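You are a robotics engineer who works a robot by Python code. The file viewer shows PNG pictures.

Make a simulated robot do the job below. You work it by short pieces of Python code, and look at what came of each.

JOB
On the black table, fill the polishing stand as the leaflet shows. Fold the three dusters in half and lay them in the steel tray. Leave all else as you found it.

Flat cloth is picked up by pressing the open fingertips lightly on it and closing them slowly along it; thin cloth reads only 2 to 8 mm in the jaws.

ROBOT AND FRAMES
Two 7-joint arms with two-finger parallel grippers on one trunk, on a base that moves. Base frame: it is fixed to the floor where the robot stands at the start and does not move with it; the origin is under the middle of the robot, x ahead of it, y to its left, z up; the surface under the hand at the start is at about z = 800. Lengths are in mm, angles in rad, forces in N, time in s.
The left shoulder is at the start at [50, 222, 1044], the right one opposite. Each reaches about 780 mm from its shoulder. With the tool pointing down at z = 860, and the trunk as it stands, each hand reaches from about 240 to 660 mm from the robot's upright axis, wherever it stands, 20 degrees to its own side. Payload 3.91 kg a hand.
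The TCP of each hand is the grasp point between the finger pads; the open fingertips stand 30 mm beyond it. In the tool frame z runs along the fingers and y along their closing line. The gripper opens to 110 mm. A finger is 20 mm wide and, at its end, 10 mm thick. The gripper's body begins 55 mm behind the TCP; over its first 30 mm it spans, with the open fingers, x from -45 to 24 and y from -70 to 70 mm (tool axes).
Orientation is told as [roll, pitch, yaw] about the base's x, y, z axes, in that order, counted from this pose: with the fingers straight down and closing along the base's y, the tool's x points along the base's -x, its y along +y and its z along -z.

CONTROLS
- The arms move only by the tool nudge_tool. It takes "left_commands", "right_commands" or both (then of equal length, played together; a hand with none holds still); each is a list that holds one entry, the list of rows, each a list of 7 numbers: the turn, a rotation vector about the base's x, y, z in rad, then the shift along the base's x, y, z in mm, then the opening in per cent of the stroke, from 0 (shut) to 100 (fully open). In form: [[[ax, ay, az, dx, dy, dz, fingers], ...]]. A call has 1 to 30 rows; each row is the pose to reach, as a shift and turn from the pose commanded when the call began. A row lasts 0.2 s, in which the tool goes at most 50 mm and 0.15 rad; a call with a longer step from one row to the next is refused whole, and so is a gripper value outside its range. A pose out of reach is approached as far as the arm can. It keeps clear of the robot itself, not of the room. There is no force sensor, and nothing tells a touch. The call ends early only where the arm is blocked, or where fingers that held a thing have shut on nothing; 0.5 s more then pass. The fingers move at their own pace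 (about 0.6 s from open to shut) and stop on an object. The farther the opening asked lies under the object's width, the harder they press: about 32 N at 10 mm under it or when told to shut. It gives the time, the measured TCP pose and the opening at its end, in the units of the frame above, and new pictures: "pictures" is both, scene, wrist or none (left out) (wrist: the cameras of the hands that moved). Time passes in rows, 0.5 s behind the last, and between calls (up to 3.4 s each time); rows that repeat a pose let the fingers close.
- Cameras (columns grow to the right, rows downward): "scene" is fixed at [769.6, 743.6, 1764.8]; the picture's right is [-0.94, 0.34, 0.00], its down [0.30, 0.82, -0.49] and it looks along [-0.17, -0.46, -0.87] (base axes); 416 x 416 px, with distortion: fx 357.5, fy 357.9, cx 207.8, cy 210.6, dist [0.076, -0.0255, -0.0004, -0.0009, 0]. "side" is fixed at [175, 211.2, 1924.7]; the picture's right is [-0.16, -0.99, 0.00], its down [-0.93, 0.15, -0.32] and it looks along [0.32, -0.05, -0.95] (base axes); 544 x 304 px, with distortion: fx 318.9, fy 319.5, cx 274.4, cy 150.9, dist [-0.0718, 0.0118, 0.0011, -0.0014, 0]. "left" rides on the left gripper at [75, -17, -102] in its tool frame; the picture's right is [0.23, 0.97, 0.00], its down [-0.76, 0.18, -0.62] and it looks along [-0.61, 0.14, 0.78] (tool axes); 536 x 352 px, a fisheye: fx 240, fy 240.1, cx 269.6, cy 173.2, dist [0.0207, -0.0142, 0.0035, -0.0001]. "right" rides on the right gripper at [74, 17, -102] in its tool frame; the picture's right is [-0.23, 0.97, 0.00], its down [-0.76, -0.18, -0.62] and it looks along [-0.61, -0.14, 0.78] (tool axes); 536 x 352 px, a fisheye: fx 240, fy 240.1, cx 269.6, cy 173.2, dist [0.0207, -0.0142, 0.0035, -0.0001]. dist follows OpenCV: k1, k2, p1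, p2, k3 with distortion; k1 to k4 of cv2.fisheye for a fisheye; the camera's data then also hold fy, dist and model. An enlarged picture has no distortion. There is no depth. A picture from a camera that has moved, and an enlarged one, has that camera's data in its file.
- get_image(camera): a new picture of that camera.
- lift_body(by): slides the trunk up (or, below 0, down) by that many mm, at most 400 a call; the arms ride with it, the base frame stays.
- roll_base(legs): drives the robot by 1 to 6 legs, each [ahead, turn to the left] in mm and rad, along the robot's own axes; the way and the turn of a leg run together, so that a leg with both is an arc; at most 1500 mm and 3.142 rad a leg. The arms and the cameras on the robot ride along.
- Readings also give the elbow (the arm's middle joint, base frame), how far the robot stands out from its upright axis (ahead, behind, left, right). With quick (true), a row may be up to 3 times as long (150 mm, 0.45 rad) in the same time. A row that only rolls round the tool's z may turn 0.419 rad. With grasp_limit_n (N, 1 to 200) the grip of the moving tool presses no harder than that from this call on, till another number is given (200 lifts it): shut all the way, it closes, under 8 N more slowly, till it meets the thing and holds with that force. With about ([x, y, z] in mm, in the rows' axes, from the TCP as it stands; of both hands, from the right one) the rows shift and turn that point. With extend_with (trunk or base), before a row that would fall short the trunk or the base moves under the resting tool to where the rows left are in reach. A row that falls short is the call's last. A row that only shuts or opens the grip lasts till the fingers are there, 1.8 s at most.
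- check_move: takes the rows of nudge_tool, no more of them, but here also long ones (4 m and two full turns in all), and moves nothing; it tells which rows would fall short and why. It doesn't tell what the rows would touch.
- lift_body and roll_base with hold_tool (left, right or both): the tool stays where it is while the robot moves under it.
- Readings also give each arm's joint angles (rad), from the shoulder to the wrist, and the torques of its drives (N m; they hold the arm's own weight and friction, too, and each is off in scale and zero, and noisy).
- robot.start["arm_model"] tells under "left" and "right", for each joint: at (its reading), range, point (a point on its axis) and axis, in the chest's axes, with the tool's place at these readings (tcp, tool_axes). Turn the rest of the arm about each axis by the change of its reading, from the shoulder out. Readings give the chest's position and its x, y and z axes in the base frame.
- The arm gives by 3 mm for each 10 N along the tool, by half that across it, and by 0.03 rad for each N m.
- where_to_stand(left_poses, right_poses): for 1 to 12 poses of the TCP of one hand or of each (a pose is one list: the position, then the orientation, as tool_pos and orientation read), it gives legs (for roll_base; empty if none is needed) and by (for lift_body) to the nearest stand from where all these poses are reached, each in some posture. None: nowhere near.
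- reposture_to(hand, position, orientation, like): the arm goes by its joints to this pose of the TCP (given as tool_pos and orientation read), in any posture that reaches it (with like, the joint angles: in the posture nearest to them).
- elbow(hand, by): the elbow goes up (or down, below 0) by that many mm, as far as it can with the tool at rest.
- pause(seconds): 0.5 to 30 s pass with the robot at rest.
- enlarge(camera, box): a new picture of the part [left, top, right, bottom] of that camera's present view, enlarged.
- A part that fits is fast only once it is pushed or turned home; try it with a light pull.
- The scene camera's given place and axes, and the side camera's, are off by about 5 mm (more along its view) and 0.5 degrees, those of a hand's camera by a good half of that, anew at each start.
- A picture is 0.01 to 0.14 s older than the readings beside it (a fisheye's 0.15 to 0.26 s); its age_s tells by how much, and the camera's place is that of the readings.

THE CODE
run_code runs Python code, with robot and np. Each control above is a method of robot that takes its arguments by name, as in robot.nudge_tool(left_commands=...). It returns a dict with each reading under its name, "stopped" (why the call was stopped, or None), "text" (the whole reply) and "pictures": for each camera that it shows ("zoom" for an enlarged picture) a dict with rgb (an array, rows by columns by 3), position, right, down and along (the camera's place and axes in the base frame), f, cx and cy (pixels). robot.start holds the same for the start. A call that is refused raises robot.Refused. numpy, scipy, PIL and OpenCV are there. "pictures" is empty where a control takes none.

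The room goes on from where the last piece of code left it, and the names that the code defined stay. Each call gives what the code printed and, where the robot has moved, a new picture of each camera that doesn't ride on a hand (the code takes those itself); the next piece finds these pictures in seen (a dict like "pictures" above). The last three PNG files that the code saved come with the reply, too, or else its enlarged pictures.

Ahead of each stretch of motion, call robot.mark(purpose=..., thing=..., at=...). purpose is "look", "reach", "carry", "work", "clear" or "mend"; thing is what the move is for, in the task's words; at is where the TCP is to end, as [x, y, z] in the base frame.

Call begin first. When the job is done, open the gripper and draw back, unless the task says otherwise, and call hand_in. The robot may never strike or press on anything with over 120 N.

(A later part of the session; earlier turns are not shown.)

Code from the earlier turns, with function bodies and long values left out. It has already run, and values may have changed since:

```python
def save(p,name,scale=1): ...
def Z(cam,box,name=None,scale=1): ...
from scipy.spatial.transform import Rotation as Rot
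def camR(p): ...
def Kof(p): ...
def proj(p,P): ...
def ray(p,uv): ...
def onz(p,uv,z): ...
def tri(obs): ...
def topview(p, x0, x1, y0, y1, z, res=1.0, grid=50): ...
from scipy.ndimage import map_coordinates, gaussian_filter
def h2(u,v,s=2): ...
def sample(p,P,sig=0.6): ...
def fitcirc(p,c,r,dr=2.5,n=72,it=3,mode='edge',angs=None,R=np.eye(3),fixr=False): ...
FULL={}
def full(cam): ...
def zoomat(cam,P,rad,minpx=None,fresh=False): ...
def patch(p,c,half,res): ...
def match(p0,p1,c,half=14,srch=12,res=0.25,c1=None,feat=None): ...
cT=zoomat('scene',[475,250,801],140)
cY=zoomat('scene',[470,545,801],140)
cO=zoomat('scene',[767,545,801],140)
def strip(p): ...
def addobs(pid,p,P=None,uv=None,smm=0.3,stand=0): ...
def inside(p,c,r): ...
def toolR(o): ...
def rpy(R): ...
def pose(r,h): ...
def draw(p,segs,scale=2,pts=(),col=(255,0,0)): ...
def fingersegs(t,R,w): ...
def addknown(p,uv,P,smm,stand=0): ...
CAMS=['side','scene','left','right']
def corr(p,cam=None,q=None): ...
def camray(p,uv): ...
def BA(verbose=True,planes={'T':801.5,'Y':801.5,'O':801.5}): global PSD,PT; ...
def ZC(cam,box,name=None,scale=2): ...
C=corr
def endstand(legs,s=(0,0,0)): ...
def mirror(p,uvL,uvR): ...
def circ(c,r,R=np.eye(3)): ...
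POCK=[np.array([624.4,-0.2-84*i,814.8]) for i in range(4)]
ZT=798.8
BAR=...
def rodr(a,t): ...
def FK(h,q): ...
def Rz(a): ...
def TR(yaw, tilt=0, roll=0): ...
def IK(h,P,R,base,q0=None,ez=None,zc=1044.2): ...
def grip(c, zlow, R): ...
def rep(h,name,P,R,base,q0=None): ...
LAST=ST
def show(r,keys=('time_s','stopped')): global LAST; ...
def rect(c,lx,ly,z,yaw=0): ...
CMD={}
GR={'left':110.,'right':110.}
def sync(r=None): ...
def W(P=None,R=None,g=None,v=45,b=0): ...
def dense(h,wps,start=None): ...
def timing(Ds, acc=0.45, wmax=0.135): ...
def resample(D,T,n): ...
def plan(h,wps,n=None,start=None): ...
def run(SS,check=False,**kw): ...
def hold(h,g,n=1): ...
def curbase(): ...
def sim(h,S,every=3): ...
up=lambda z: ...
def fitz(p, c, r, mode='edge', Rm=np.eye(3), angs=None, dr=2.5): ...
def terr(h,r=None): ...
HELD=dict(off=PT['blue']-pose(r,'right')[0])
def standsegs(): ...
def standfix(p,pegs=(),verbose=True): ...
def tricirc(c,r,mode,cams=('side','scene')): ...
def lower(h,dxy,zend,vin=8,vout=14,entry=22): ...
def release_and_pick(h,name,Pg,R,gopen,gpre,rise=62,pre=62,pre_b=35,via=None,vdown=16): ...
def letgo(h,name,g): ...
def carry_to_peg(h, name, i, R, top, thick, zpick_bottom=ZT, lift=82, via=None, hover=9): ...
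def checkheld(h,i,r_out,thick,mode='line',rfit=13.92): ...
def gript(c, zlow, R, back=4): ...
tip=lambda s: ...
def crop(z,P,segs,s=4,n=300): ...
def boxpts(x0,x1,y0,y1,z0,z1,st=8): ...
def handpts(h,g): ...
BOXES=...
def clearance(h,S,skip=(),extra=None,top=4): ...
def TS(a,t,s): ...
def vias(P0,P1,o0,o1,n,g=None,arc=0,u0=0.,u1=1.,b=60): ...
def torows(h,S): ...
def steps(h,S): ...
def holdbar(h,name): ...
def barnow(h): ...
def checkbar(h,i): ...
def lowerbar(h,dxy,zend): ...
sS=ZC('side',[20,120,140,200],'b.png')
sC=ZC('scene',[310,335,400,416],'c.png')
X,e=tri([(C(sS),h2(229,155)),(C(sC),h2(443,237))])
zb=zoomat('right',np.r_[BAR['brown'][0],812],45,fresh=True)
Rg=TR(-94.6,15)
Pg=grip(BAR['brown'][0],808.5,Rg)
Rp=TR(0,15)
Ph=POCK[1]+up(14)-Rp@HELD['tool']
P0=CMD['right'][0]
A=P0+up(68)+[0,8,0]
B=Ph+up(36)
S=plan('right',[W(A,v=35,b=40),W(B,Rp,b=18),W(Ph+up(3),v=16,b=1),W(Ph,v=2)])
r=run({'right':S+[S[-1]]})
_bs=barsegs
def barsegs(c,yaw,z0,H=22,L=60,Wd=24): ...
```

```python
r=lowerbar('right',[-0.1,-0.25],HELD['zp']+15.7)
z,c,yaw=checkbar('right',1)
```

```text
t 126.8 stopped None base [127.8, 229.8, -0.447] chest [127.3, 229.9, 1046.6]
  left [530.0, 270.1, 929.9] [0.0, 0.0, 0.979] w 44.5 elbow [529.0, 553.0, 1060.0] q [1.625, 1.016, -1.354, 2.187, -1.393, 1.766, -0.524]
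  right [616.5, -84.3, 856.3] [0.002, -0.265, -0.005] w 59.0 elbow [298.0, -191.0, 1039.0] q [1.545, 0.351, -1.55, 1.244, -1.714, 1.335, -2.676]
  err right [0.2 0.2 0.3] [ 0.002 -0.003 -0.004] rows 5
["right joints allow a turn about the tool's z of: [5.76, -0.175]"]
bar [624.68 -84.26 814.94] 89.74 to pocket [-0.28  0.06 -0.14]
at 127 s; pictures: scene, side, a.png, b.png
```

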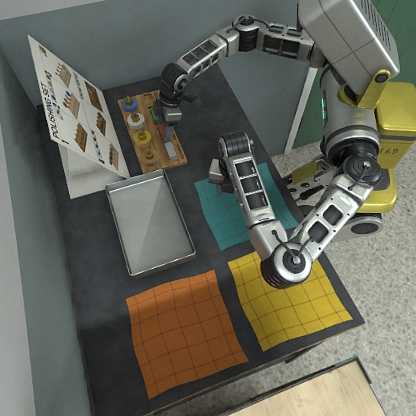

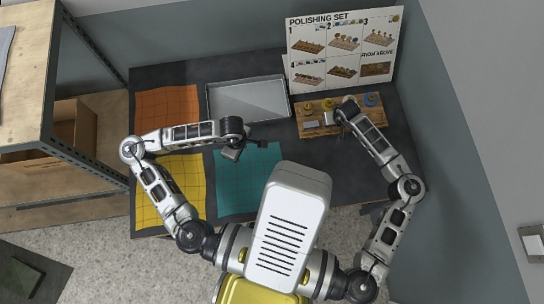

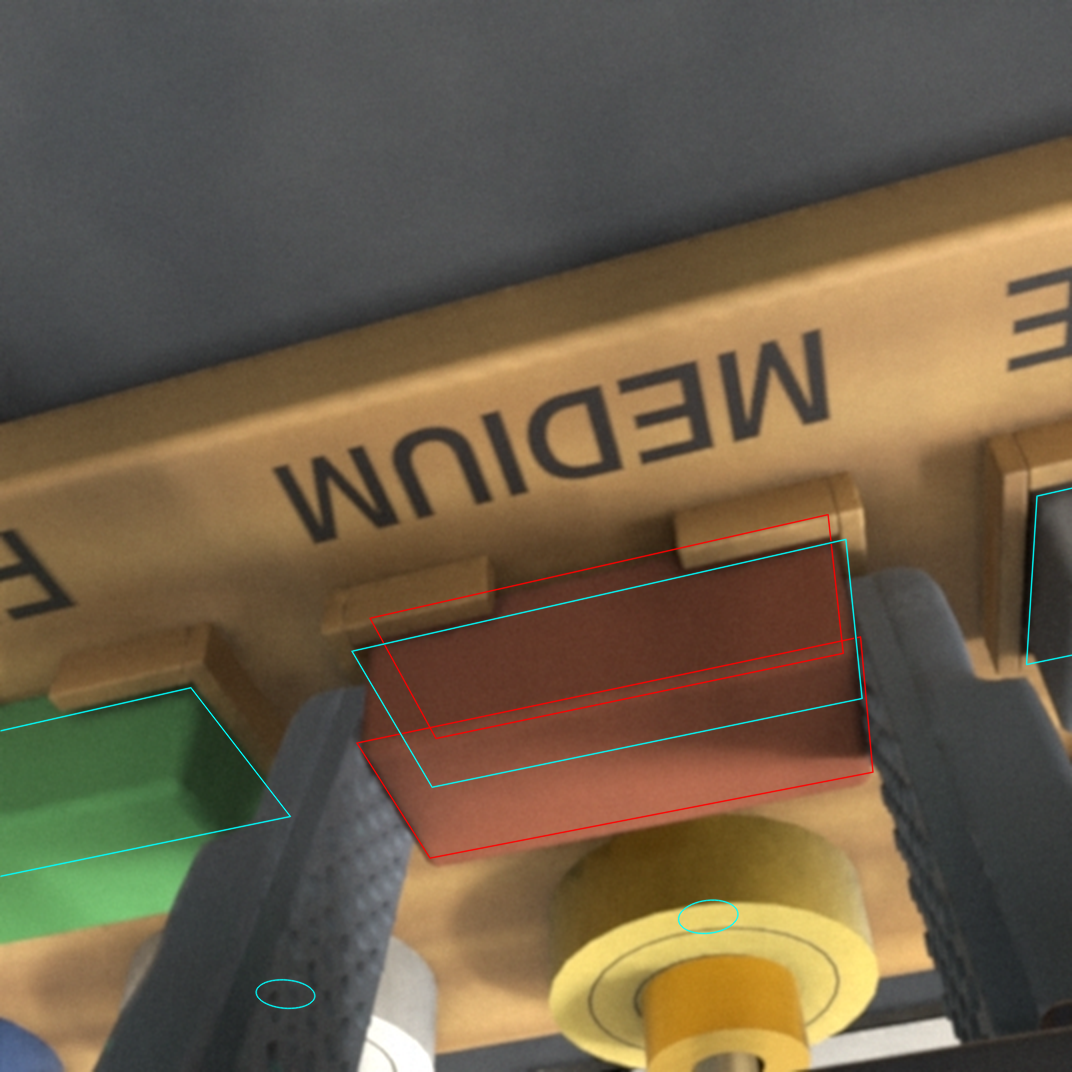

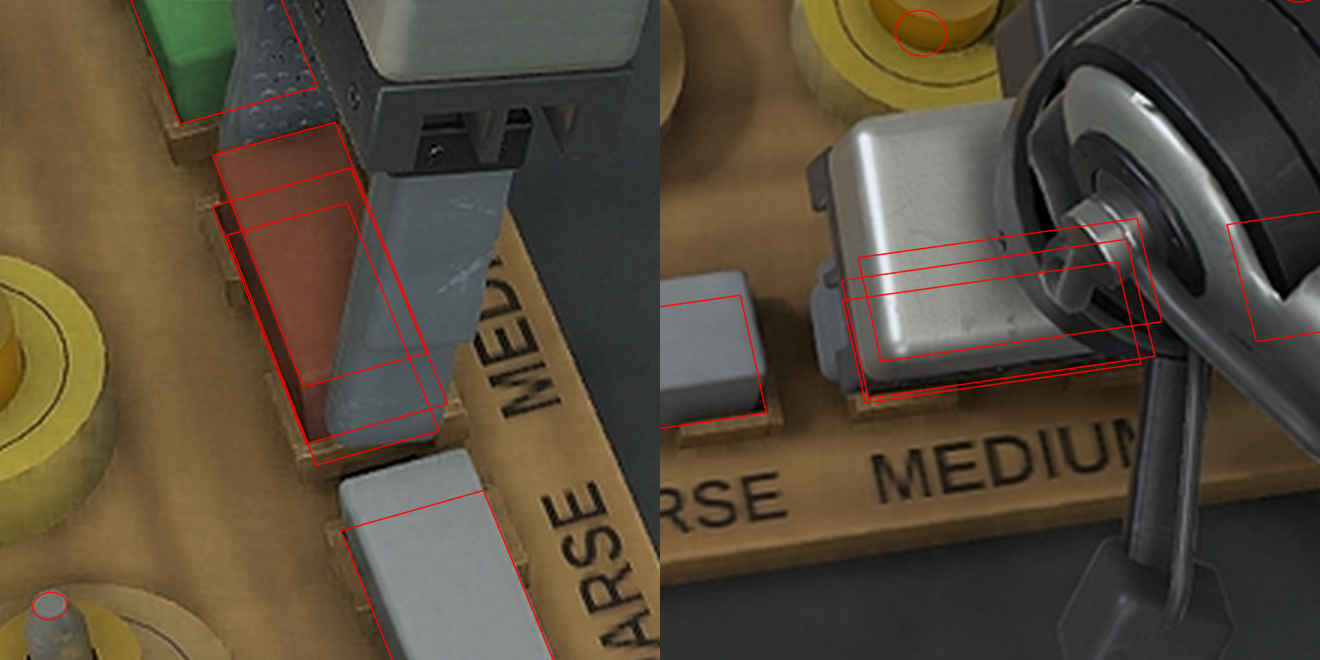

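```python
letgo('right','brown bar',68)
BOXES['brown']=[612,637,-115,-54,790,839]
Rg=TR(-124.8,-20); Pg=grip(BAR['pink'][0],808.5,Rg); P0=CMD['right'][0]
S=release_and_pick('right','pink bar',Pg,Rg,68,76,rise=45,pre=58,pre_b=22)
print([tip(s) for s in S]); clearance('right',S,top=6); sim('right',S,2); ck=run({'right':S},check=True); assert 'every row is in reach' in ck['text']
r=run({'right':S+[(Pg,Rg,0)]})
assert 56<r['right_width']<62
holdbar('right','pink'); print(HELD['tool']); HELD['tool'][1]=0
HELD['Rbar']=Rg.T@Rz(BAR['pink'][1])
Rp=TR(-180,-20); Ph=POCK[3]+up(14)-Rp@HELD['tool']
robot.mark(purpose='carry',thing='pink bar',at=(Ph-up(14)).round().tolist())
P0=CMD['right'][0]; A=P0+up(64); B=Ph+up(36)
S=plan('right',[W(A,v=35,b=40),W(B,Rp,b=20),W(Ph+up(3),v=16,b=1),W(Ph,v=2)])
print([tip(s) for s in S]); clearance('right',[(a,b,60) for a,b,c in S],top=6); sim('right',S,2); ck=run({'right':S},check=True); assert 'every row is in reach' in ck['text']
r=run({'right':S+[S[-1]]})
z,c,yaw=checkbar('right',3)
```

```text
t 127.3 stopped None base [127.8, 229.8, -0.447] chest [127.3, 229.9, 1046.6]
  left [530.0, 270.1, 929.9] [0.0, 0.0, 0.979] w 44.5 elbow [529.0, 553.0, 1060.0] q [1.625, 1.016, -1.354, 2.187, -1.395, 1.766, -0.524]
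  right [616.5, -84.2, 856.3] [0.002, -0.265, -0.005] w 68.0 elbow [298.0, -191.0, 1039.0] q [1.545, 0.351, -1.55, 1.244, -1.714, 1.335, -2.676]
  err right [0.2 0.2 0.3] [ 0.002 -0.003 -0.004] rows 1
["right joints allow a turn about the tool's z of: [5.76, -0.175]"]
[[624, -84, 840], [622, -83, 868], [609, -75, 872], [594, -66, 871], [580, -57, 871], [566, -48, 871], [552, -39, 871], [538, -30, 870], [524, -21, 870], [510, -12, 870], [496, -3, 870], [483, 7, 870], [469, 16, 870], [455, 25, 870], [442, 34, 870], [428, 43, 870], [415, 52, 870], [402, 61, 869], [391, 69, 857], [390, 70, 833], [390, 70, 820], [390, 70, 812]]
right clear [('brown', (3.5, 0)), ('grey', (9.5, 0)), ('green', (9.6, 0)), ('table', (9.7, 21)), ('pockets', (14.5, 0)), ('board', (22.5, 0))]
right elbow y -252.0 -191.0 qmin [ 1.54  0.35 -1.66  1.24 -1.74  1.17 -2.68] qmax [ 1.66  0.68 -1.53  2.32 -1.47  1.44  0.25] err 0.0
22 rows: every row is in reach
t 133.0 stopped None base [127.8, 229.8, -0.447] chest [127.3, 229.9, 1048.0]
  left [530.0, 270.1, 929.9] [0.0, 0.0, 0.979] w 44.5 elbow [529.0, 553.0, 1061.0] q [1.621, 1.016, -1.356, 2.187, -1.398, 1.765, -0.524]
  right [383.4, 61.8, 840.5] [0.004, 0.351, -2.178] w 59.0 elbow [220.0, -251.0, 1014.0] q [1.429, 0.681, -1.548, 2.32, -1.782, 1.257, 0.239]
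  err right [-0.3  0.5  0.4] [-0.001 -0.004 -0.001] rows 23
["right joints allow a turn about the tool's z of: [2.793, -3.316]"]
[-4.92385548  0.41377859 42.6066243 ]
[[390, 70, 826], [392, 66, 858], [413, 38, 876], [441, 1, 876], [468, -36, 877], [495, -73, 877], [522, -110, 877], [549, -147, 878], [576, -185, 878], [603, -222, 878], [623, -250, 872], [625, -252, 855], [625, -252, 844], [625, -252, 842]]
right clear [('green', (13.2, 13)), ('pockets', (15.9, 13)), ('table', (23.3, 0)), ('board', (23.9, 13)), ('wheel3', (35.3, 13)), ('wheel2', (38.3, 13))]
right elbow y -268.0 -226.0 qmin [ 1.56  0.52 -1.63  0.94 -1.7   1.19 -0.02] qmax [ 1.67  0.8  -1.53  2.32 -1.5   1.26  0.25] err 0.0
14 rows: every row is in reach
t 136.1 stopped None base [127.8, 229.8, -0.447] chest [127.4, 229.9, 1047.7]
  left [530.0, 270.0, 929.9] [0.0, 0.0, 0.979] w 44.5 elbow [529.0, 553.0, 1061.0] q [1.623, 1.016, -1.356, 2.187, -1.396, 1.765, -0.524]
  right [614.2, -252.6, 870.4] [0.0, 0.351, 3.142] w 59.0 elbow [262.0, -225.0, 1035.0] q [1.513, 0.518, -1.438, 0.946, -1.663, 1.276, -0.026]
  err right [-0.3 -0.4 -0.1] [ 0.    -0.002  0.   ] rows 15
["right joints allow a turn about the tool's z of: [2.967, -2.967]"]
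bar [ 624.23 -252.6   828.7 ] -89.98 to pocket [  0.17   0.4  -13.9 ]
at 136 s; pictures: scene, side, a.png, b.png
```

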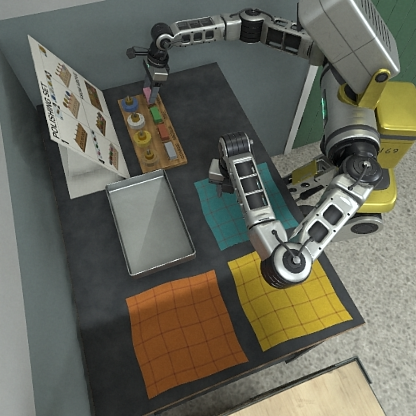

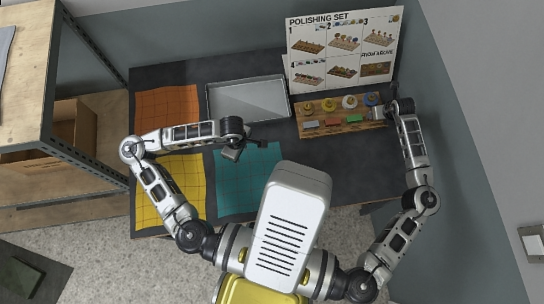

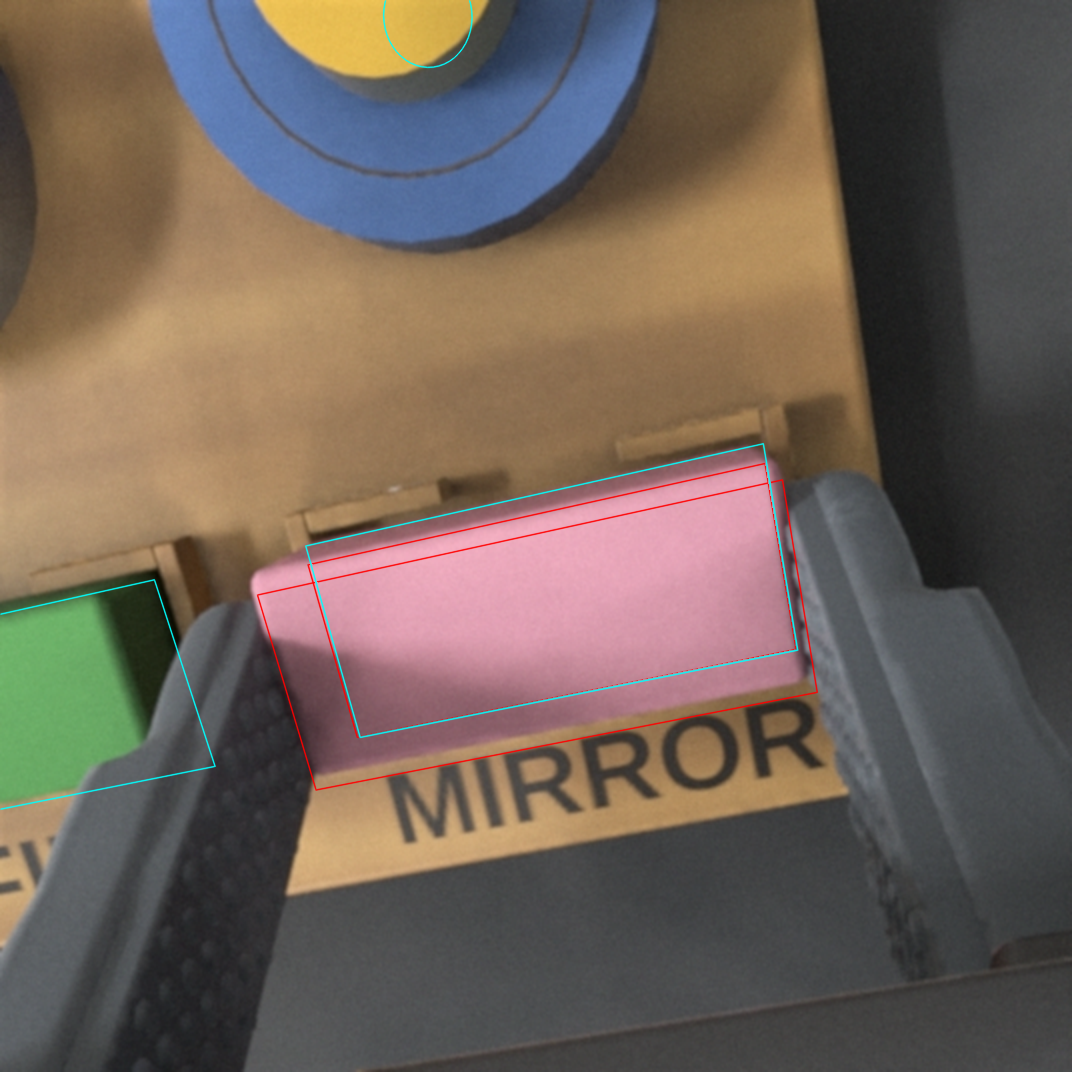

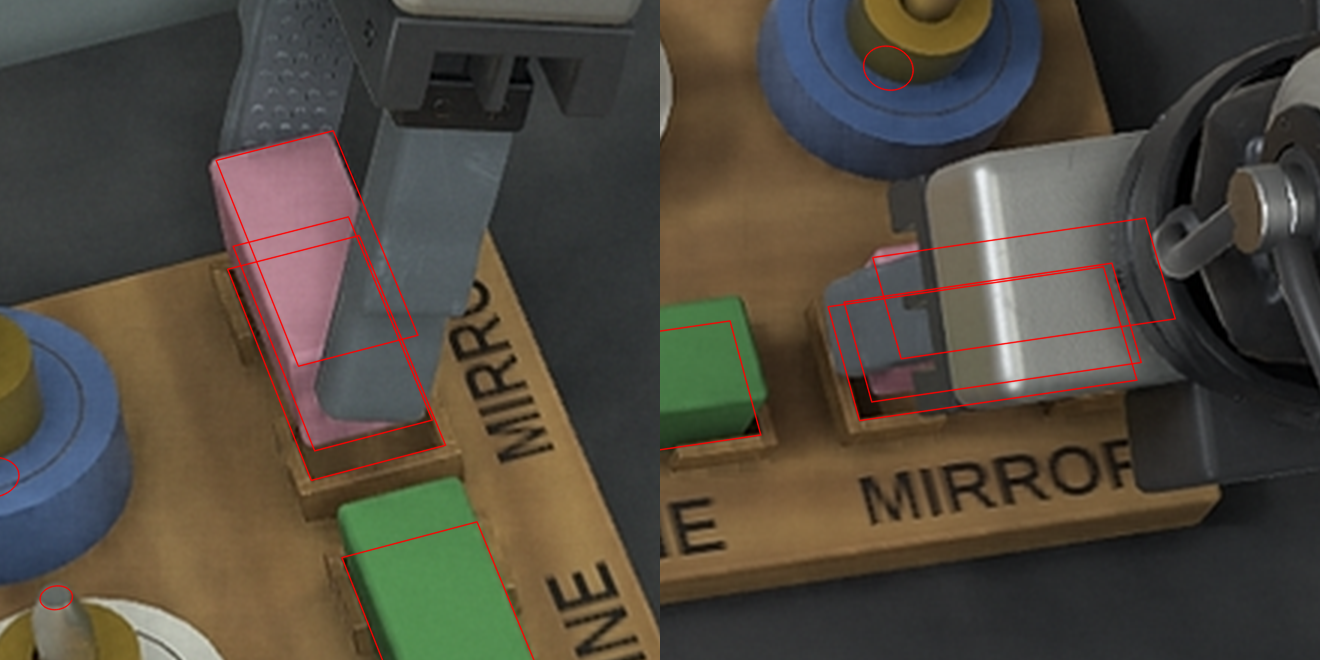

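```python
def edgeprof(p,A,B,n,feat,rng=5):
    # signed offsets (mm along n) of the strongest edge along the segment A-B
    out=[]; s=np.arange(-rng,rng,0.05)
    for u in np.linspace(0,1,5):
        P=A+(B-A)*u; v=sample(p,P+s[:,None]*n); f=gaussian_filter(feat(v),4); out.append(round(float(s[np.abs(np.gradient(f))[5:-5].argmax()+5]),2))
    return out
pk=lambda v: v[:,2]+0.5*v[:,0]-1.2*v[:,1]
ex=np.array([1.,0,0])
z2=C(zoomat('scene',c,30)); z3=C(zoomat('side',c,30)); zh=C(z)
top=c[2]+22
print('scene far top ',edgeprof(z2,np.array([c[0]+12,-278,top]),np.array([c[0]+12,-262,top]),ex,pk))
print('scene far bot ',edgeprof(z2,np.array([c[0]+12,-255,c[2]]),np.array([c[0]+12,-226,c[2]]),ex,pk))
print('scene near top',edgeprof(z2,np.array([c[0]-12,-279,top]),np.array([c[0]-12,-266,top]),ex,pk))
print('side far top  ',edgeprof(z3,np.array([c[0]+12,-226,top]),np.array([c[0]+12,-231,top]),ex,pk))
print('side near bot ',edgeprof(z3,np.array([c[0]-12,-226,c[2]]),np.array([c[0]-12,-230,c[2]]),ex,pk))
print('hand near top ',edgeprof(zh,np.array([c[0]-12,-275,top]),np.array([c[0]-12,-230,top]),ex,pk))
print('hand far bot  ',edgeprof(zh,np.array([c[0]+12,-275,c[2]]),np.array([c[0]+12,-230,c[2]]),ex,pk))
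print('hand pocket far wall',edgeprof(zh,np.array([638.15,-280,822.8]),np.array([638.15,-268,822.8]),ex,lambda v:v[:,0],rng=2.6))
print(standfix(z))
save(np.hstack([crop(zoomat('scene',c,30),c,[],5,400),crop(zoomat('side',c+[0,25,0],30),c+[0,20,0],[],5,400)]),'b.png')
```

```text
scene far top  [2.05, 2.55, 3.1, 3.6, 4.1]
scene far bot  [1.5, 1.5, 1.4, 1.4, 1.3]
scene near top [0.7, 0.85, 0.7, 0.85, 0.7]
side far top   [1.85, 1.75, 1.6, 1.5, 1.85]
side near bot  [1.3, 1.2, 1.1, 1.0, 1.35]
hand near top  [1.5, 1.6, 1.6, 1.55, 1.6]
hand far bot   [2.65, 2.6, 2.55, 2.65, 2.7]
hand pocket far wall [1.5, 1.5, 0.2, -1.95, -2.0]
standfix n 3 shift [-1.41 -0.13  0.56] res [0.11 0.04 0.04]
[-1.41473027 -0.1301111   0.56402851]
at 136 s; pictures: b.png
```

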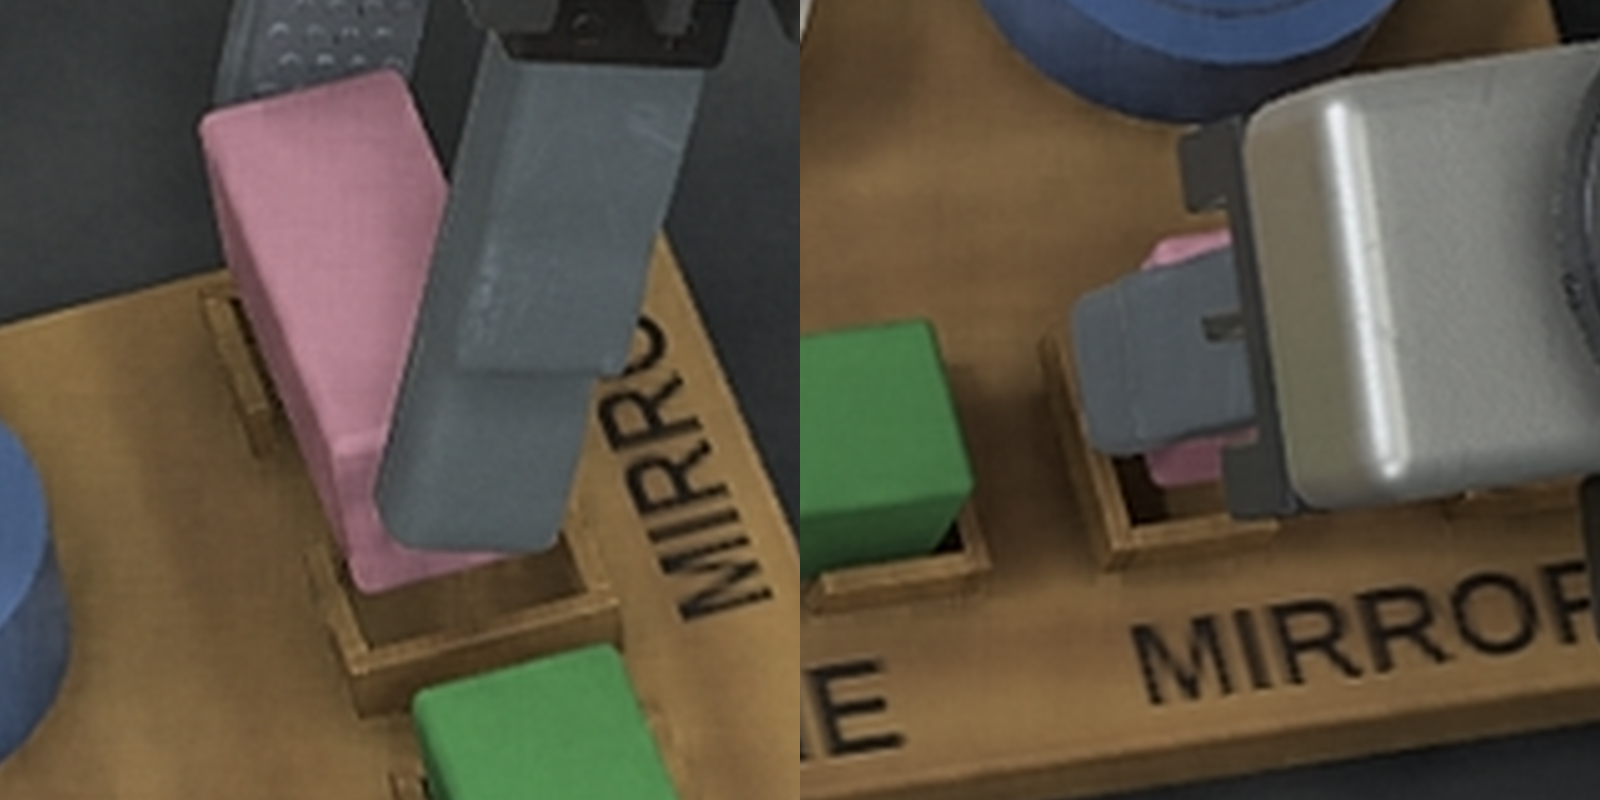

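```python
r=lowerbar('right',[-0.95,0.0],HELD['zp']+15.7)
assert abs(terr('right')[2])<1.2
letgo('right','pink bar',68)
BOXES['pink']=[612,637,-283,-222,790,839]
z=zoomat('right',POCK[3]+up(10),48,fresh=True); save(draw(C(z),standsegs(),1),'a.png')
def outline(p,c,z=800.5,half=150,res=0.5):
    im=topview(p,c[0]-half,c[0]+half,c[1]-half,c[1]+half,z,res,grid=0).astype(float)
    return im
ims=[topview(C(p),c[0]-145,c[0]+145,c[1]-145,c[1]+145,800.5,0.55,grid=20) for p,c in ((cT,(470,250)),(cY,(465,550)),(cO,(765,550)))]
save(np.hstack(ims),'b.png')
```

```text
t 137.4 stopped None base [127.8, 229.8, -0.447] chest [127.4, 229.9, 1047.7]
  left [530.0, 270.1, 929.9] [0.0, 0.0, 0.981] w 44.5 elbow [529.0, 553.0, 1061.0] q [1.623, 1.016, -1.356, 2.187, -1.396, 1.765, -0.524]
  right [613.4, -252.4, 856.6] [0.0, 0.351, 3.142] w 59.0 elbow [261.1, -226.0, 1028.0] q [1.489, 0.522, -1.442, 0.951, -1.67, 1.251, -0.024]
  err right [-0.1 -0.2  0.3] [ 0.    -0.002  0.   ] rows 5
["right joints allow a turn about the tool's z of: [2.967, -2.967]"]
t 138.0 stopped None base [127.8, 229.8, -0.447] chest [127.3, 229.9, 1047.7]
  left [530.0, 270.1, 929.9] [0.0, 0.0, 0.979] w 44.5 elbow [529.0, 553.0, 1061.0] q [1.623, 1.016, -1.356, 2.187, -1.396, 1.765, -0.524]
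  right [613.5, -252.4, 856.6] [0.0, 0.351, -3.142] w 68.0 elbow [261.1, -226.0, 1028.0] q [1.489, 0.522, -1.442, 0.951, -1.67, 1.25, -0.024]
  err right [-0.  -0.2  0.3] [-0.    -0.002 -0.   ] rows 1
["right joints allow a turn about the tool's z of: [2.967, -2.967]"]
at 138 s; pictures: scene, side, a.png, b.png
```

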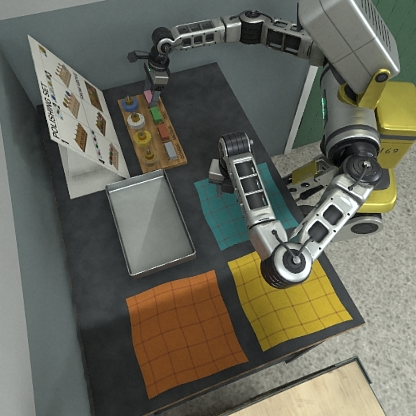

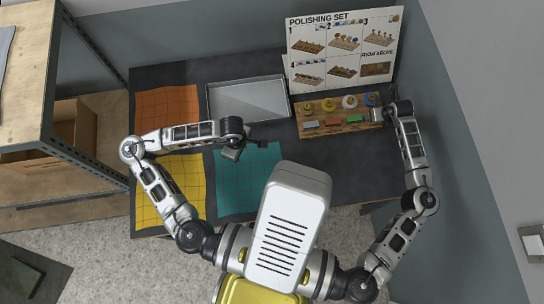

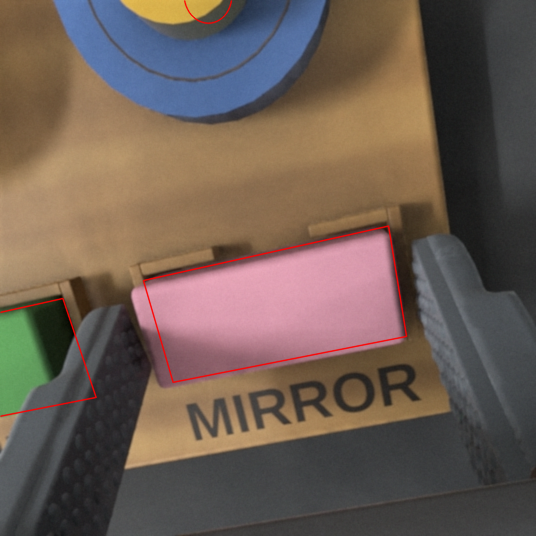

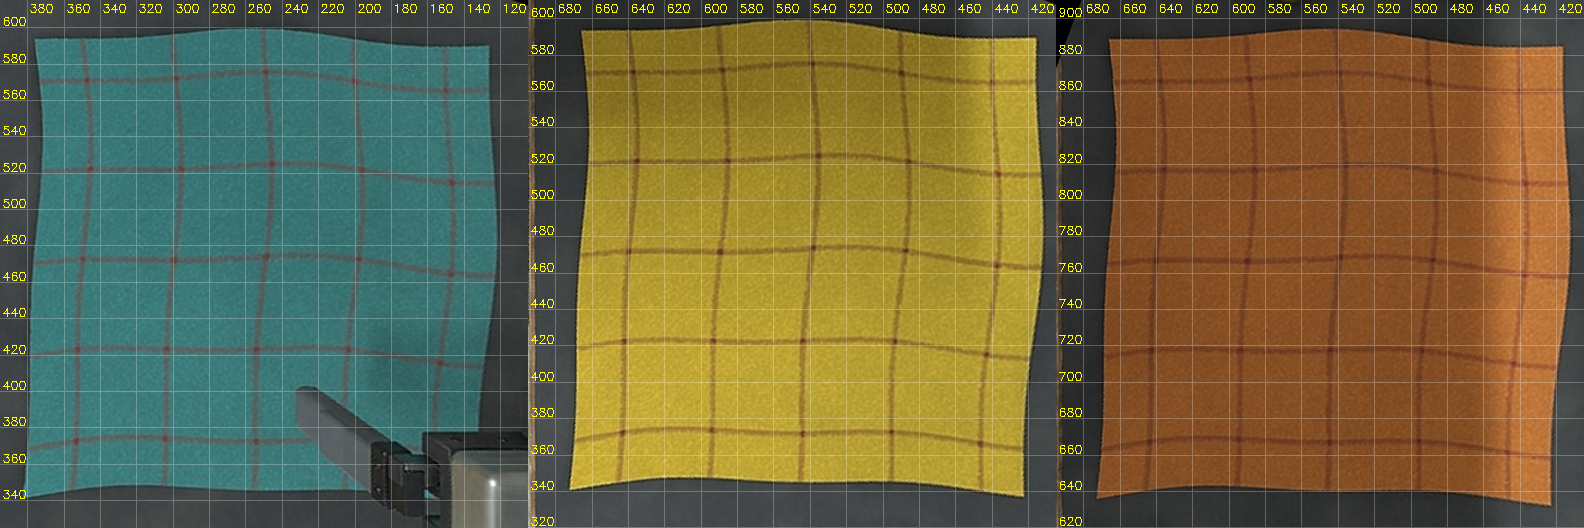

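```python
t,R=pose(LAST,'left')
def boxsegs(x0,x1,y0,y1,z0,z1,t,R):
    a=[np.array([[x0,y0,z],[x1,y0,z],[x1,y1,z],[x0,y1,z],[x0,y0,z]]) for z in(z0,z1)]
    return [t+s@R.T for s in a+[np.array([a[0][i],a[1][i]]) for i in range(4)]]
pc=t+R@np.array([80,-17,-112])
segs=boxsegs(55,105,-41,7,-135,-90,t,R)
save(np.hstack([crop(zoomat('side',pc,40),pc,segs,2,280),crop(zoomat('scene',pc,40),pc,segs,2,280)]),'a.png')
def atip(T,R): return np.array(T,float)-30*R[:,2]
def RL(lean=0,fwd=0): return Rot.from_euler('y',-fwd,degrees=True).as_matrix()@TR(90,lean)     # lean>0: points to +y
def RR(lean=0,fwd=0): return Rot.from_euler('y',-fwd,degrees=True).as_matrix()@TR(-90,-lean)
bT=(130.6,316.2,0.15); bF=(182,324,0.15)
qL=[1.6,.5,-1.5,1.5,-1.5,1.6,-0.5]; qR=[1.6,.5,-1.5,1.5,-1.5,1.6,-0.5]
def both(n,TL,RLm,TRr,RRm,b):
    rep('left',n,atip(TL,RLm),RLm,b,qL); rep('right',n,atip(TRr,RRm),RRm,b,qR)
both('teal',[470,361,799],RL(-5),[466.5,145,799],RR(5),bT)
both('teal up',[470,361,960],RL(-5),[466.5,145,960],RR(5),bT)
both('yellow',[470,655,799],RL(-5),[466.5,439,799],RR(5),bF)
both('orange',[765,652,799],RL(8),[761.5,438,799],RR(18),bF)
both('orange up',[740,652,950],RL(8,15),[740,438,950],RR(18,15),bF)
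both('hover',[835,328,930],RL(-5,38),[835,112,930],RR(5,38),bF)
both('end',[700,328,815],RL(-5,20),[700,112,815],RR(5,20),bF)
```

```text
l teal       err  0.0 d 363 elbow [ 420.  664. 1036.] q [ 1.55  0.33 -1.64  1.94 -1.61  1.42 -0.11]
r teal       err  0.0 d 255 elbow [ 374. -147. 1036.] q [ 1.51  1.22 -1.62  2.38 -1.64  1.43 -0.26]
l teal up    err  0.0 d 386 elbow [ 413.  656. 1117.] q [ 1.81  0.31 -1.37  1.84 -1.26  1.68 -0.13]
r teal up    err  0.0 d 288 elbow [ 370. -139. 1117.] q [ 2.13  1.15 -1.65  2.25 -1.09  1.68 -0.28]
l yellow     err  0.0 d 299 elbow [ 239.  847. 1036.] q [ 1.47  1.35 -1.56  2.21 -1.57  1.46 -0.87]
r yellow     err  0.0 d 369 elbow [ 561.  147. 1036.] q [ 1.55  0.1  -1.64  1.92 -1.65  1.43  0.41]
l orange     err  0.0 d 572 elbow [ 479.  653. 1036.] q [ 1.55  0.26 -1.65  0.59 -1.65  1.53 -1.38]
r orange     err  0.0 d 561 elbow [ 558.  167. 1031.] q [ 1.53  0.03 -1.65  0.73 -1.32  1.26 -0.76]
l orange up  err  0.0 d 504 elbow [ 424.  736. 1107.] q [ 1.82  0.59 -1.6   1.21 -1.66  1.58 -1.09]
r orange up  err  0.0 d 506 elbow [ 557.  116. 1103.] q [ 1.77  0.2  -1.51  1.2  -1.53  1.34 -0.44]
l hover      err  0.0 d 545 elbow [ 495.  548. 1078.] q [ 1.69 -0.09 -1.55  0.9  -1.94  1.15 -0.68]
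r hover      err  0.0 d 440 elbow [ 480.  -92. 1078.] q [ 1.77  0.97 -1.65  1.58 -1.88  1.11 -0.75]
l end        err  0.0 d 474 elbow [ 492.  603. 1038.] q [ 1.55  0.09 -1.62  1.4  -1.87  1.3  -0.38]
r end        err  0.0 d 362 elbow [ 441. -129. 1038.] q [ 1.53  1.16 -1.6   1.95 -1.85  1.24 -0.59]
at 138 s; pictures: a.png
```

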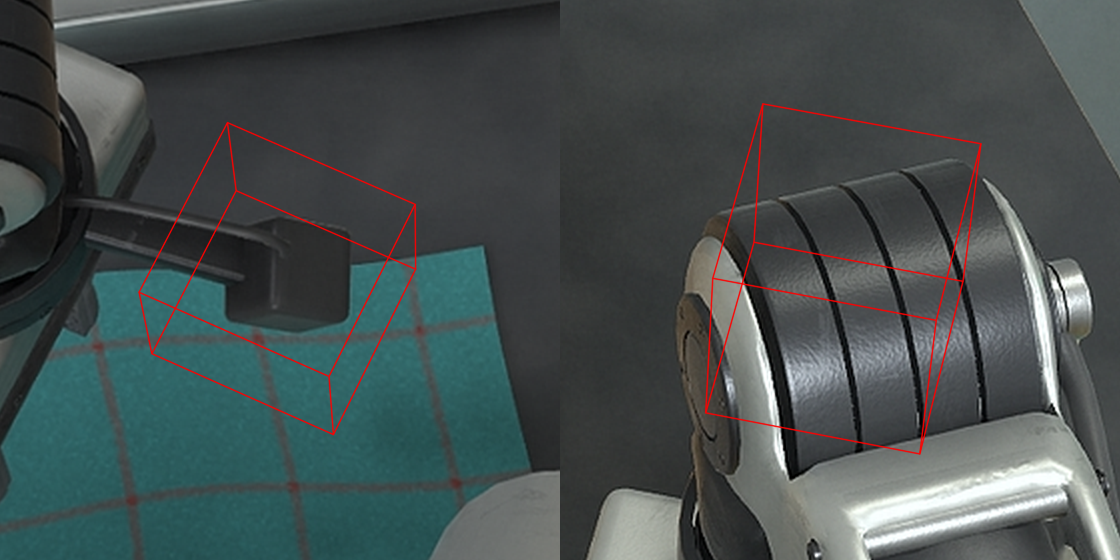

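```python
def b2w(P,R,bfrom,bto):
    A=Rz(bto[2]-bfrom[2]); return A@(np.array(P)-[bfrom[0],bfrom[1],0])+[bto[0],bto[1],0], A@R
LEAN=4
PL,RL_=b2w(atip([470,361,880],RL(-LEAN)),RL(-LEAN),bT,curbase()); PR,RR_=b2w(atip([466.5,145,880],RR(LEAN)),RR(LEAN),bT,curbase())
print(PL,PR)
def plan2(wl,wr,**kw):
    Dl=dense('left',wl);Dr=dense('right',wr); assert len(Dl)==len(Dr),(len(Dl),len(Dr))
    T=timing([Dl,Dr],**kw); n=max(1,int(np.ceil(T[-1]))); return {'left':resample(Dl,T,n),'right':resample(Dr,T,n)}
P0=CMD['right'][0]
Sr=plan('right',[W(P0+up(50),v=30,b=18),W(PR,RR_,50)]); Sl=plan('left',[W(PL,RL_,50)],n=len(Sr)-3); Sl=[(CMD['left'][0],CMD['left'][1],GR['left'])]*3+Sl
clearance('right',Sr); sim('right',Sr,2); sim('left',Sl,2)
from scipy.spatial import cKDTree
def handgap(SS):
    return [round(float(cKDTree(a[0]+handpts('left',a[2])@a[1].T).query(b[0]+handpts('right',b[2])@b[1].T)[0].min())) for a,b in zip(SS['left'],SS['right'])]
SS={'left':Sl,'right':Sr}; print(handgap(SS)); ck=run(SS,check=True)
```

```text
[434.35219095  77.87948558 909.92692151] [ 307.67523721 -102.25048046  909.92692151]
right clear [('pink', (3.2, 0)), ('green', (9.2, 0)), ('pockets', (14.5, 0)), ('board', (22.5, 0))]
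right elbow y -289.0 -226.0 qmin [ 1.59  0.52 -1.63  0.95 -1.53  1.2  -0.25] qmax [ 1.82  1.19 -1.62  2.36 -1.36  1.56 -0.02] err 0.0
left elbow y 352.0 557.0 qmin [ 1.67  0.32 -1.57  1.93 -1.44  1.57 -0.55] qmax [ 1.81  1.03 -1.5   2.19 -1.35  1.66 -0.11] err 0.0
[347, 343, 328, 297, 258, 213, 171, 107, 53, 32, 24]
11 rows: every row is in reach
at 138 s; pictures: scene, side
```

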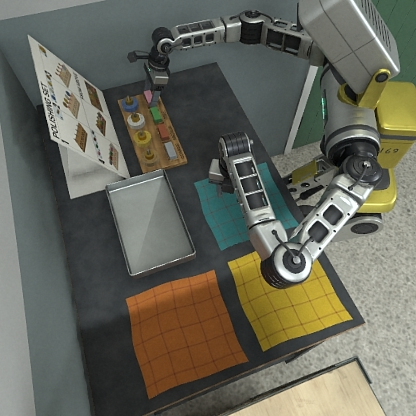

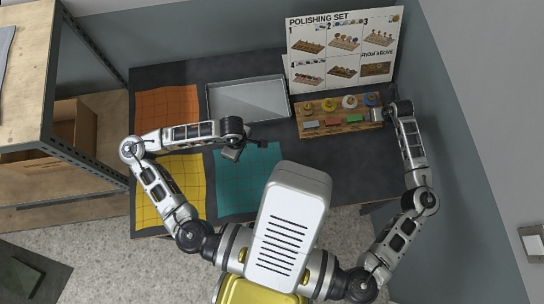

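```python
robot.mark(purpose='clear',thing='pink bar',at=PR.round().tolist())
r=run(SS)
robot.mark(purpose='reach',thing='teal duster',at=[466,143,910])
r=robot.roll_base(legs=[[-150,0],[0,0.597],[140,0]])
show(r); sync(r); print(curbase())
for c_ in CAMS: full(c_)
a=zoomat('scene',[660,-125,830],190); b=zoomat('side',[660,-125,830],150)
save(a,'a.png',2); save(b,'b.png',2)
```

```text
t 140.8 stopped None base [127.8, 229.8, -0.447] chest [127.3, 229.9, 1048.1]
  left [434.2, 77.7, 909.4] [-0.003, 0.068, 0.977] w 50.4 elbow [560.0, 349.0, 1061.0] q [1.606, 0.311, -1.433, 1.929, -1.484, 1.63, -0.093]
  right [307.1, -102.4, 910.0] [0.002, 0.072, -2.164] w 49.0 elbow [75.0, -290.0, 1055.0] q [1.597, 1.192, -1.381, 2.365, -1.395, 1.644, -0.237]
  err left [-0.2 -0.2 -0.5] [-0.    -0.003  0.003] rows 11
  err right [-0.6 -0.1  0.1] [ 0.001 -0.003  0.004] rows 11
["left joints allow a turn about the tool's z of: [2.793, -3.142]", "right joints allow a turn about the tool's z of: [3.142, -2.793]"]
t 145.0 stopped None base [125.3, 316.9, 0.157] chest [126.3, 317.8, 1049.0]
  left [464.9, 368.1, 909.8] [-0.003, 0.068, 1.583] w 50.4 elbow [414.0, 663.0, 1061.0] q [1.604, 0.312, -1.435, 1.93, -1.485, 1.628, -0.093]
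  right [463.2, 147.5, 909.7] [0.0, 0.072, -1.559] w 49.0 elbow [380.0, -139.0, 1058.0] q [1.618, 1.196, -1.407, 2.367, -1.393, 1.634, -0.239]
(126.3, 317.8, np.float64(0.16008509658344475))
at 145 s; pictures: scene, side, a.png, b.png
```

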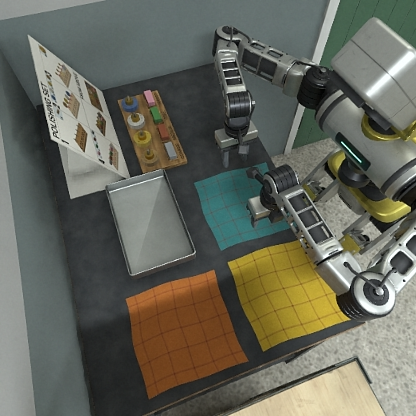

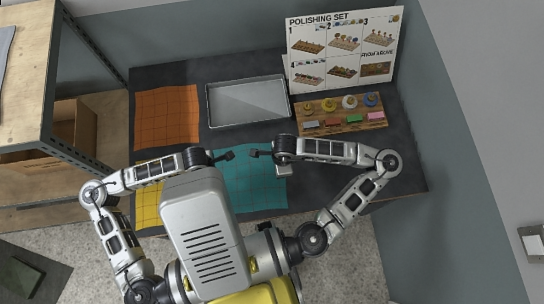

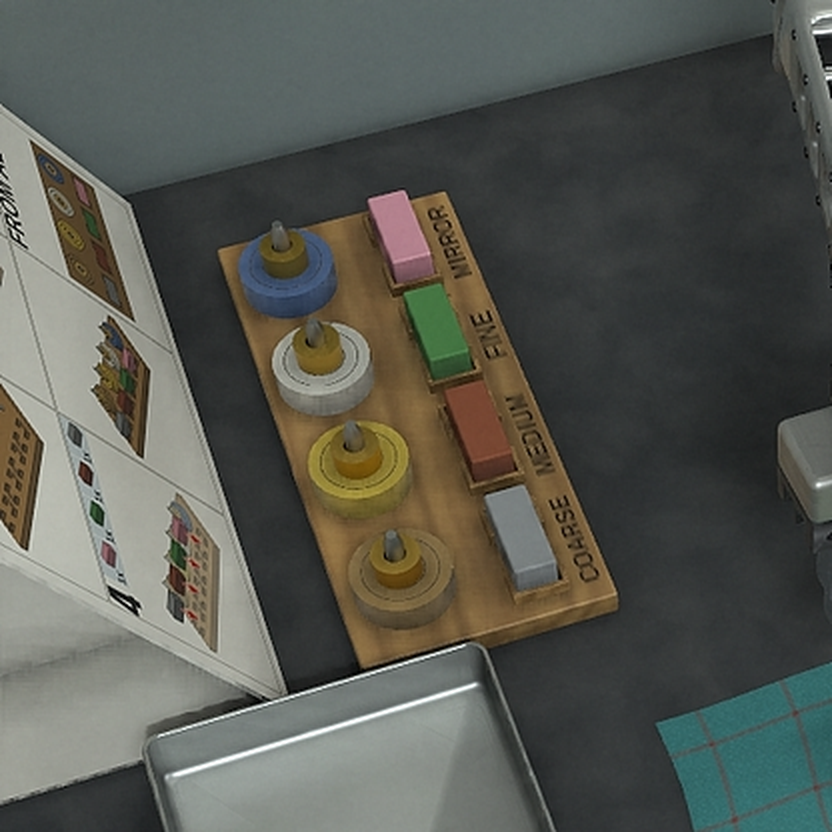

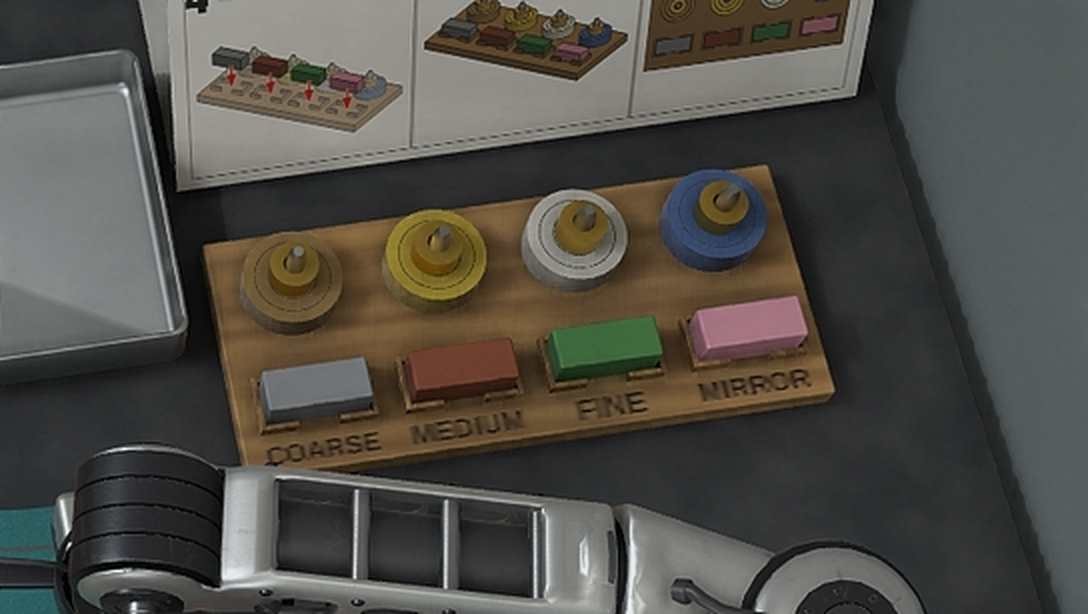

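```python
def clothfix(h,ref,cs,zc=800.3):
    rays=[];Xs=[]
    full(h); p0=C(FULL[h])
    zs=[C(Z_) for Z_ in [dict(Z(h,b),cam=h) for b in ([120,0,300,180],[240,0,420,180],[170,60,370,200])]]
    for c in cs:
        c=np.r_[c,zc]; best=(0,None,None)
        for p in zs:
            if inside(p,c,19):
                X,s=match(C(ref),p,c,half=13,srch=5)
                if s>best[0]: best=(s,X,p)
        if best[0]>0.85: rays.append(ray(best[2],proj(best[2],best[1]))[0]);Xs.append(c)
    A=np.eye(3)*0.001;b=A@np.array(p0['position'])
    for d,X in zip(rays,Xs): M=np.eye(3)-np.outer(d,d);A+=M;b+=M@X
    o=np.linalg.solve(A,b); res=[np.linalg.norm((np.eye(3)-np.outer(d,d))@(o-X)) for d,X in zip(rays,Xs)]
    print(h,'n',len(Xs),'true-told',(o-p0['position']).round(2),'res',np.round(res,2)); return o-p0['position']
csT=[(x,y) for x in(372,422,472,522,571) for y in(152,200,250,300,350)]
dl=clothfix('left',cT,csT); dr=clothfix('right',cT,csT)
save(np.hstack([FULL['left']['rgb'],FULL['right']['rgb']]),'a.png',1.5)
```

```text
left n 9 true-told [ 1.08 -1.44  0.49] res [0.06 0.12 0.09 0.07 0.1  0.06 0.19 0.06 0.11]
right n 10 true-told [-0.06 -0.56  0.52] res [0.16 0.15 0.06 0.12 0.08 0.14 0.03 0.17 0.19 0.16]
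at 145 s; pictures: a.png
```

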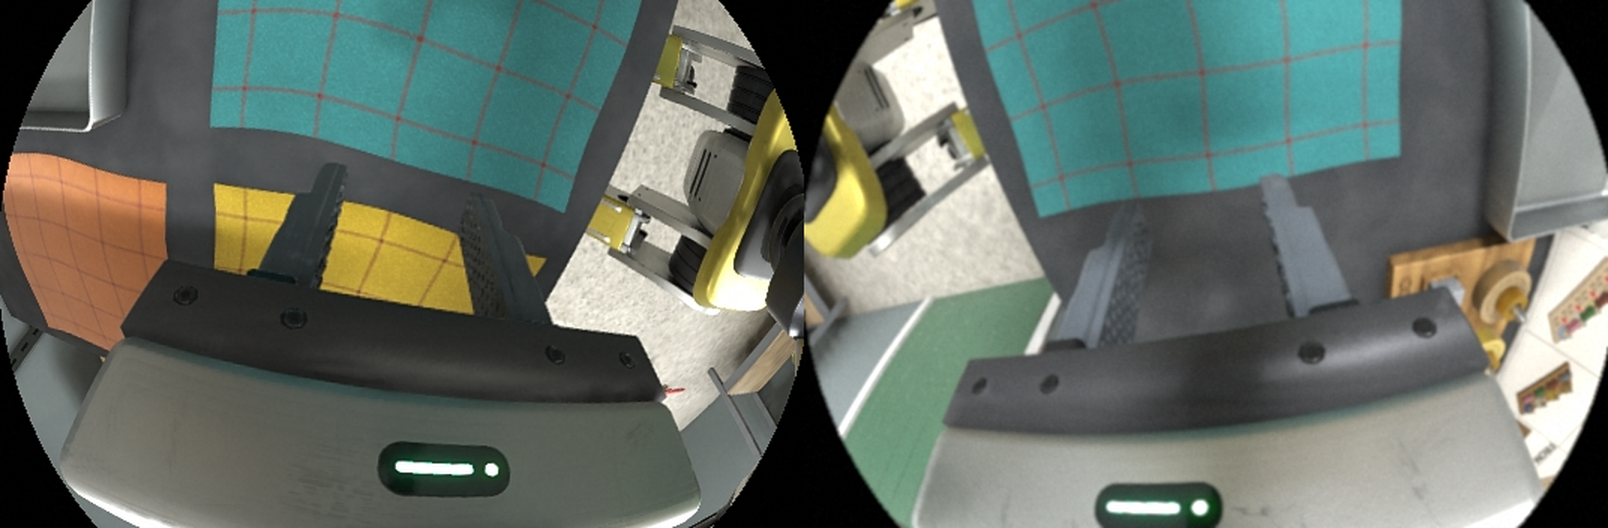

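```python
TLp=np.array([469.3,361,799.0]); TRp=np.array([466.8,145.5,799.0])
robot.mark(purpose='reach',thing='teal duster',at=atip(TRp,RR(LEAN)).round().tolist())
GR['left']=GR['right']=50
wl=[W(atip(TLp+up(30),RL(-LEAN)),RL(-LEAN),50,v=30,b=10),W(atip(TLp+up(7),RL(-LEAN)),v=16,b=2),W(atip(TLp,RL(-LEAN)),v=4)]
wr=[W(atip(TRp+up(30),RR(LEAN)),RR(LEAN),50,v=30,b=10),W(atip(TRp+up(7),RR(LEAN)),v=16,b=2),W(atip(TRp,RR(LEAN)),v=4)]
SS=plan2(wl,wr); print(handgap(SS))
r=run(SS); print(r['left_joint torques'],r['right_joint torques'])
zl=zoomat('left',TLp,40,fresh=True); zr=zoomat('right',TRp,40,fresh=True); save(np.hstack([zl['rgb'],zr['rgb']]),'a.png',1.5)
```

```text
[24, 23, 23, 23, 23, 23]
t 146.3 stopped None base [124.6, 317.1, 0.16] chest [126.1, 318.1, 1049.3]
  left [469.5, 363.0, 832.1] [-0.005, 0.07, 1.574] w 50.4 elbow [415.0, 660.0, 1020.0] q [1.47, 0.3, -1.564, 1.913, -1.667, 1.513, -0.117]
  right [466.8, 143.5, 832.1] [0.003, 0.072, -1.567] w 49.0 elbow [374.0, -143.0, 1032.0] q [1.419, 1.218, -1.524, 2.368, -1.66, 1.473, -0.265]
  err left [ 0.2 -0.1  3.2] [-0.    -0.005  0.004] rows 6
  err right [0.  0.1 3.2] [ 0.002 -0.003  0.004] rows 6
["left joints allow a turn about the tool's z of: [2.793, -3.142]", "right joints allow a turn about the tool's z of: [3.142, -2.618]"]
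[8.97, 0.41, 3.63, -0.67, -0.3, -0.71, -0.12] [5.73, 0.57, 3.98, -0.7, -0.11, -0.48, -0.19]
at 146 s; pictures: scene, side, a.png
```

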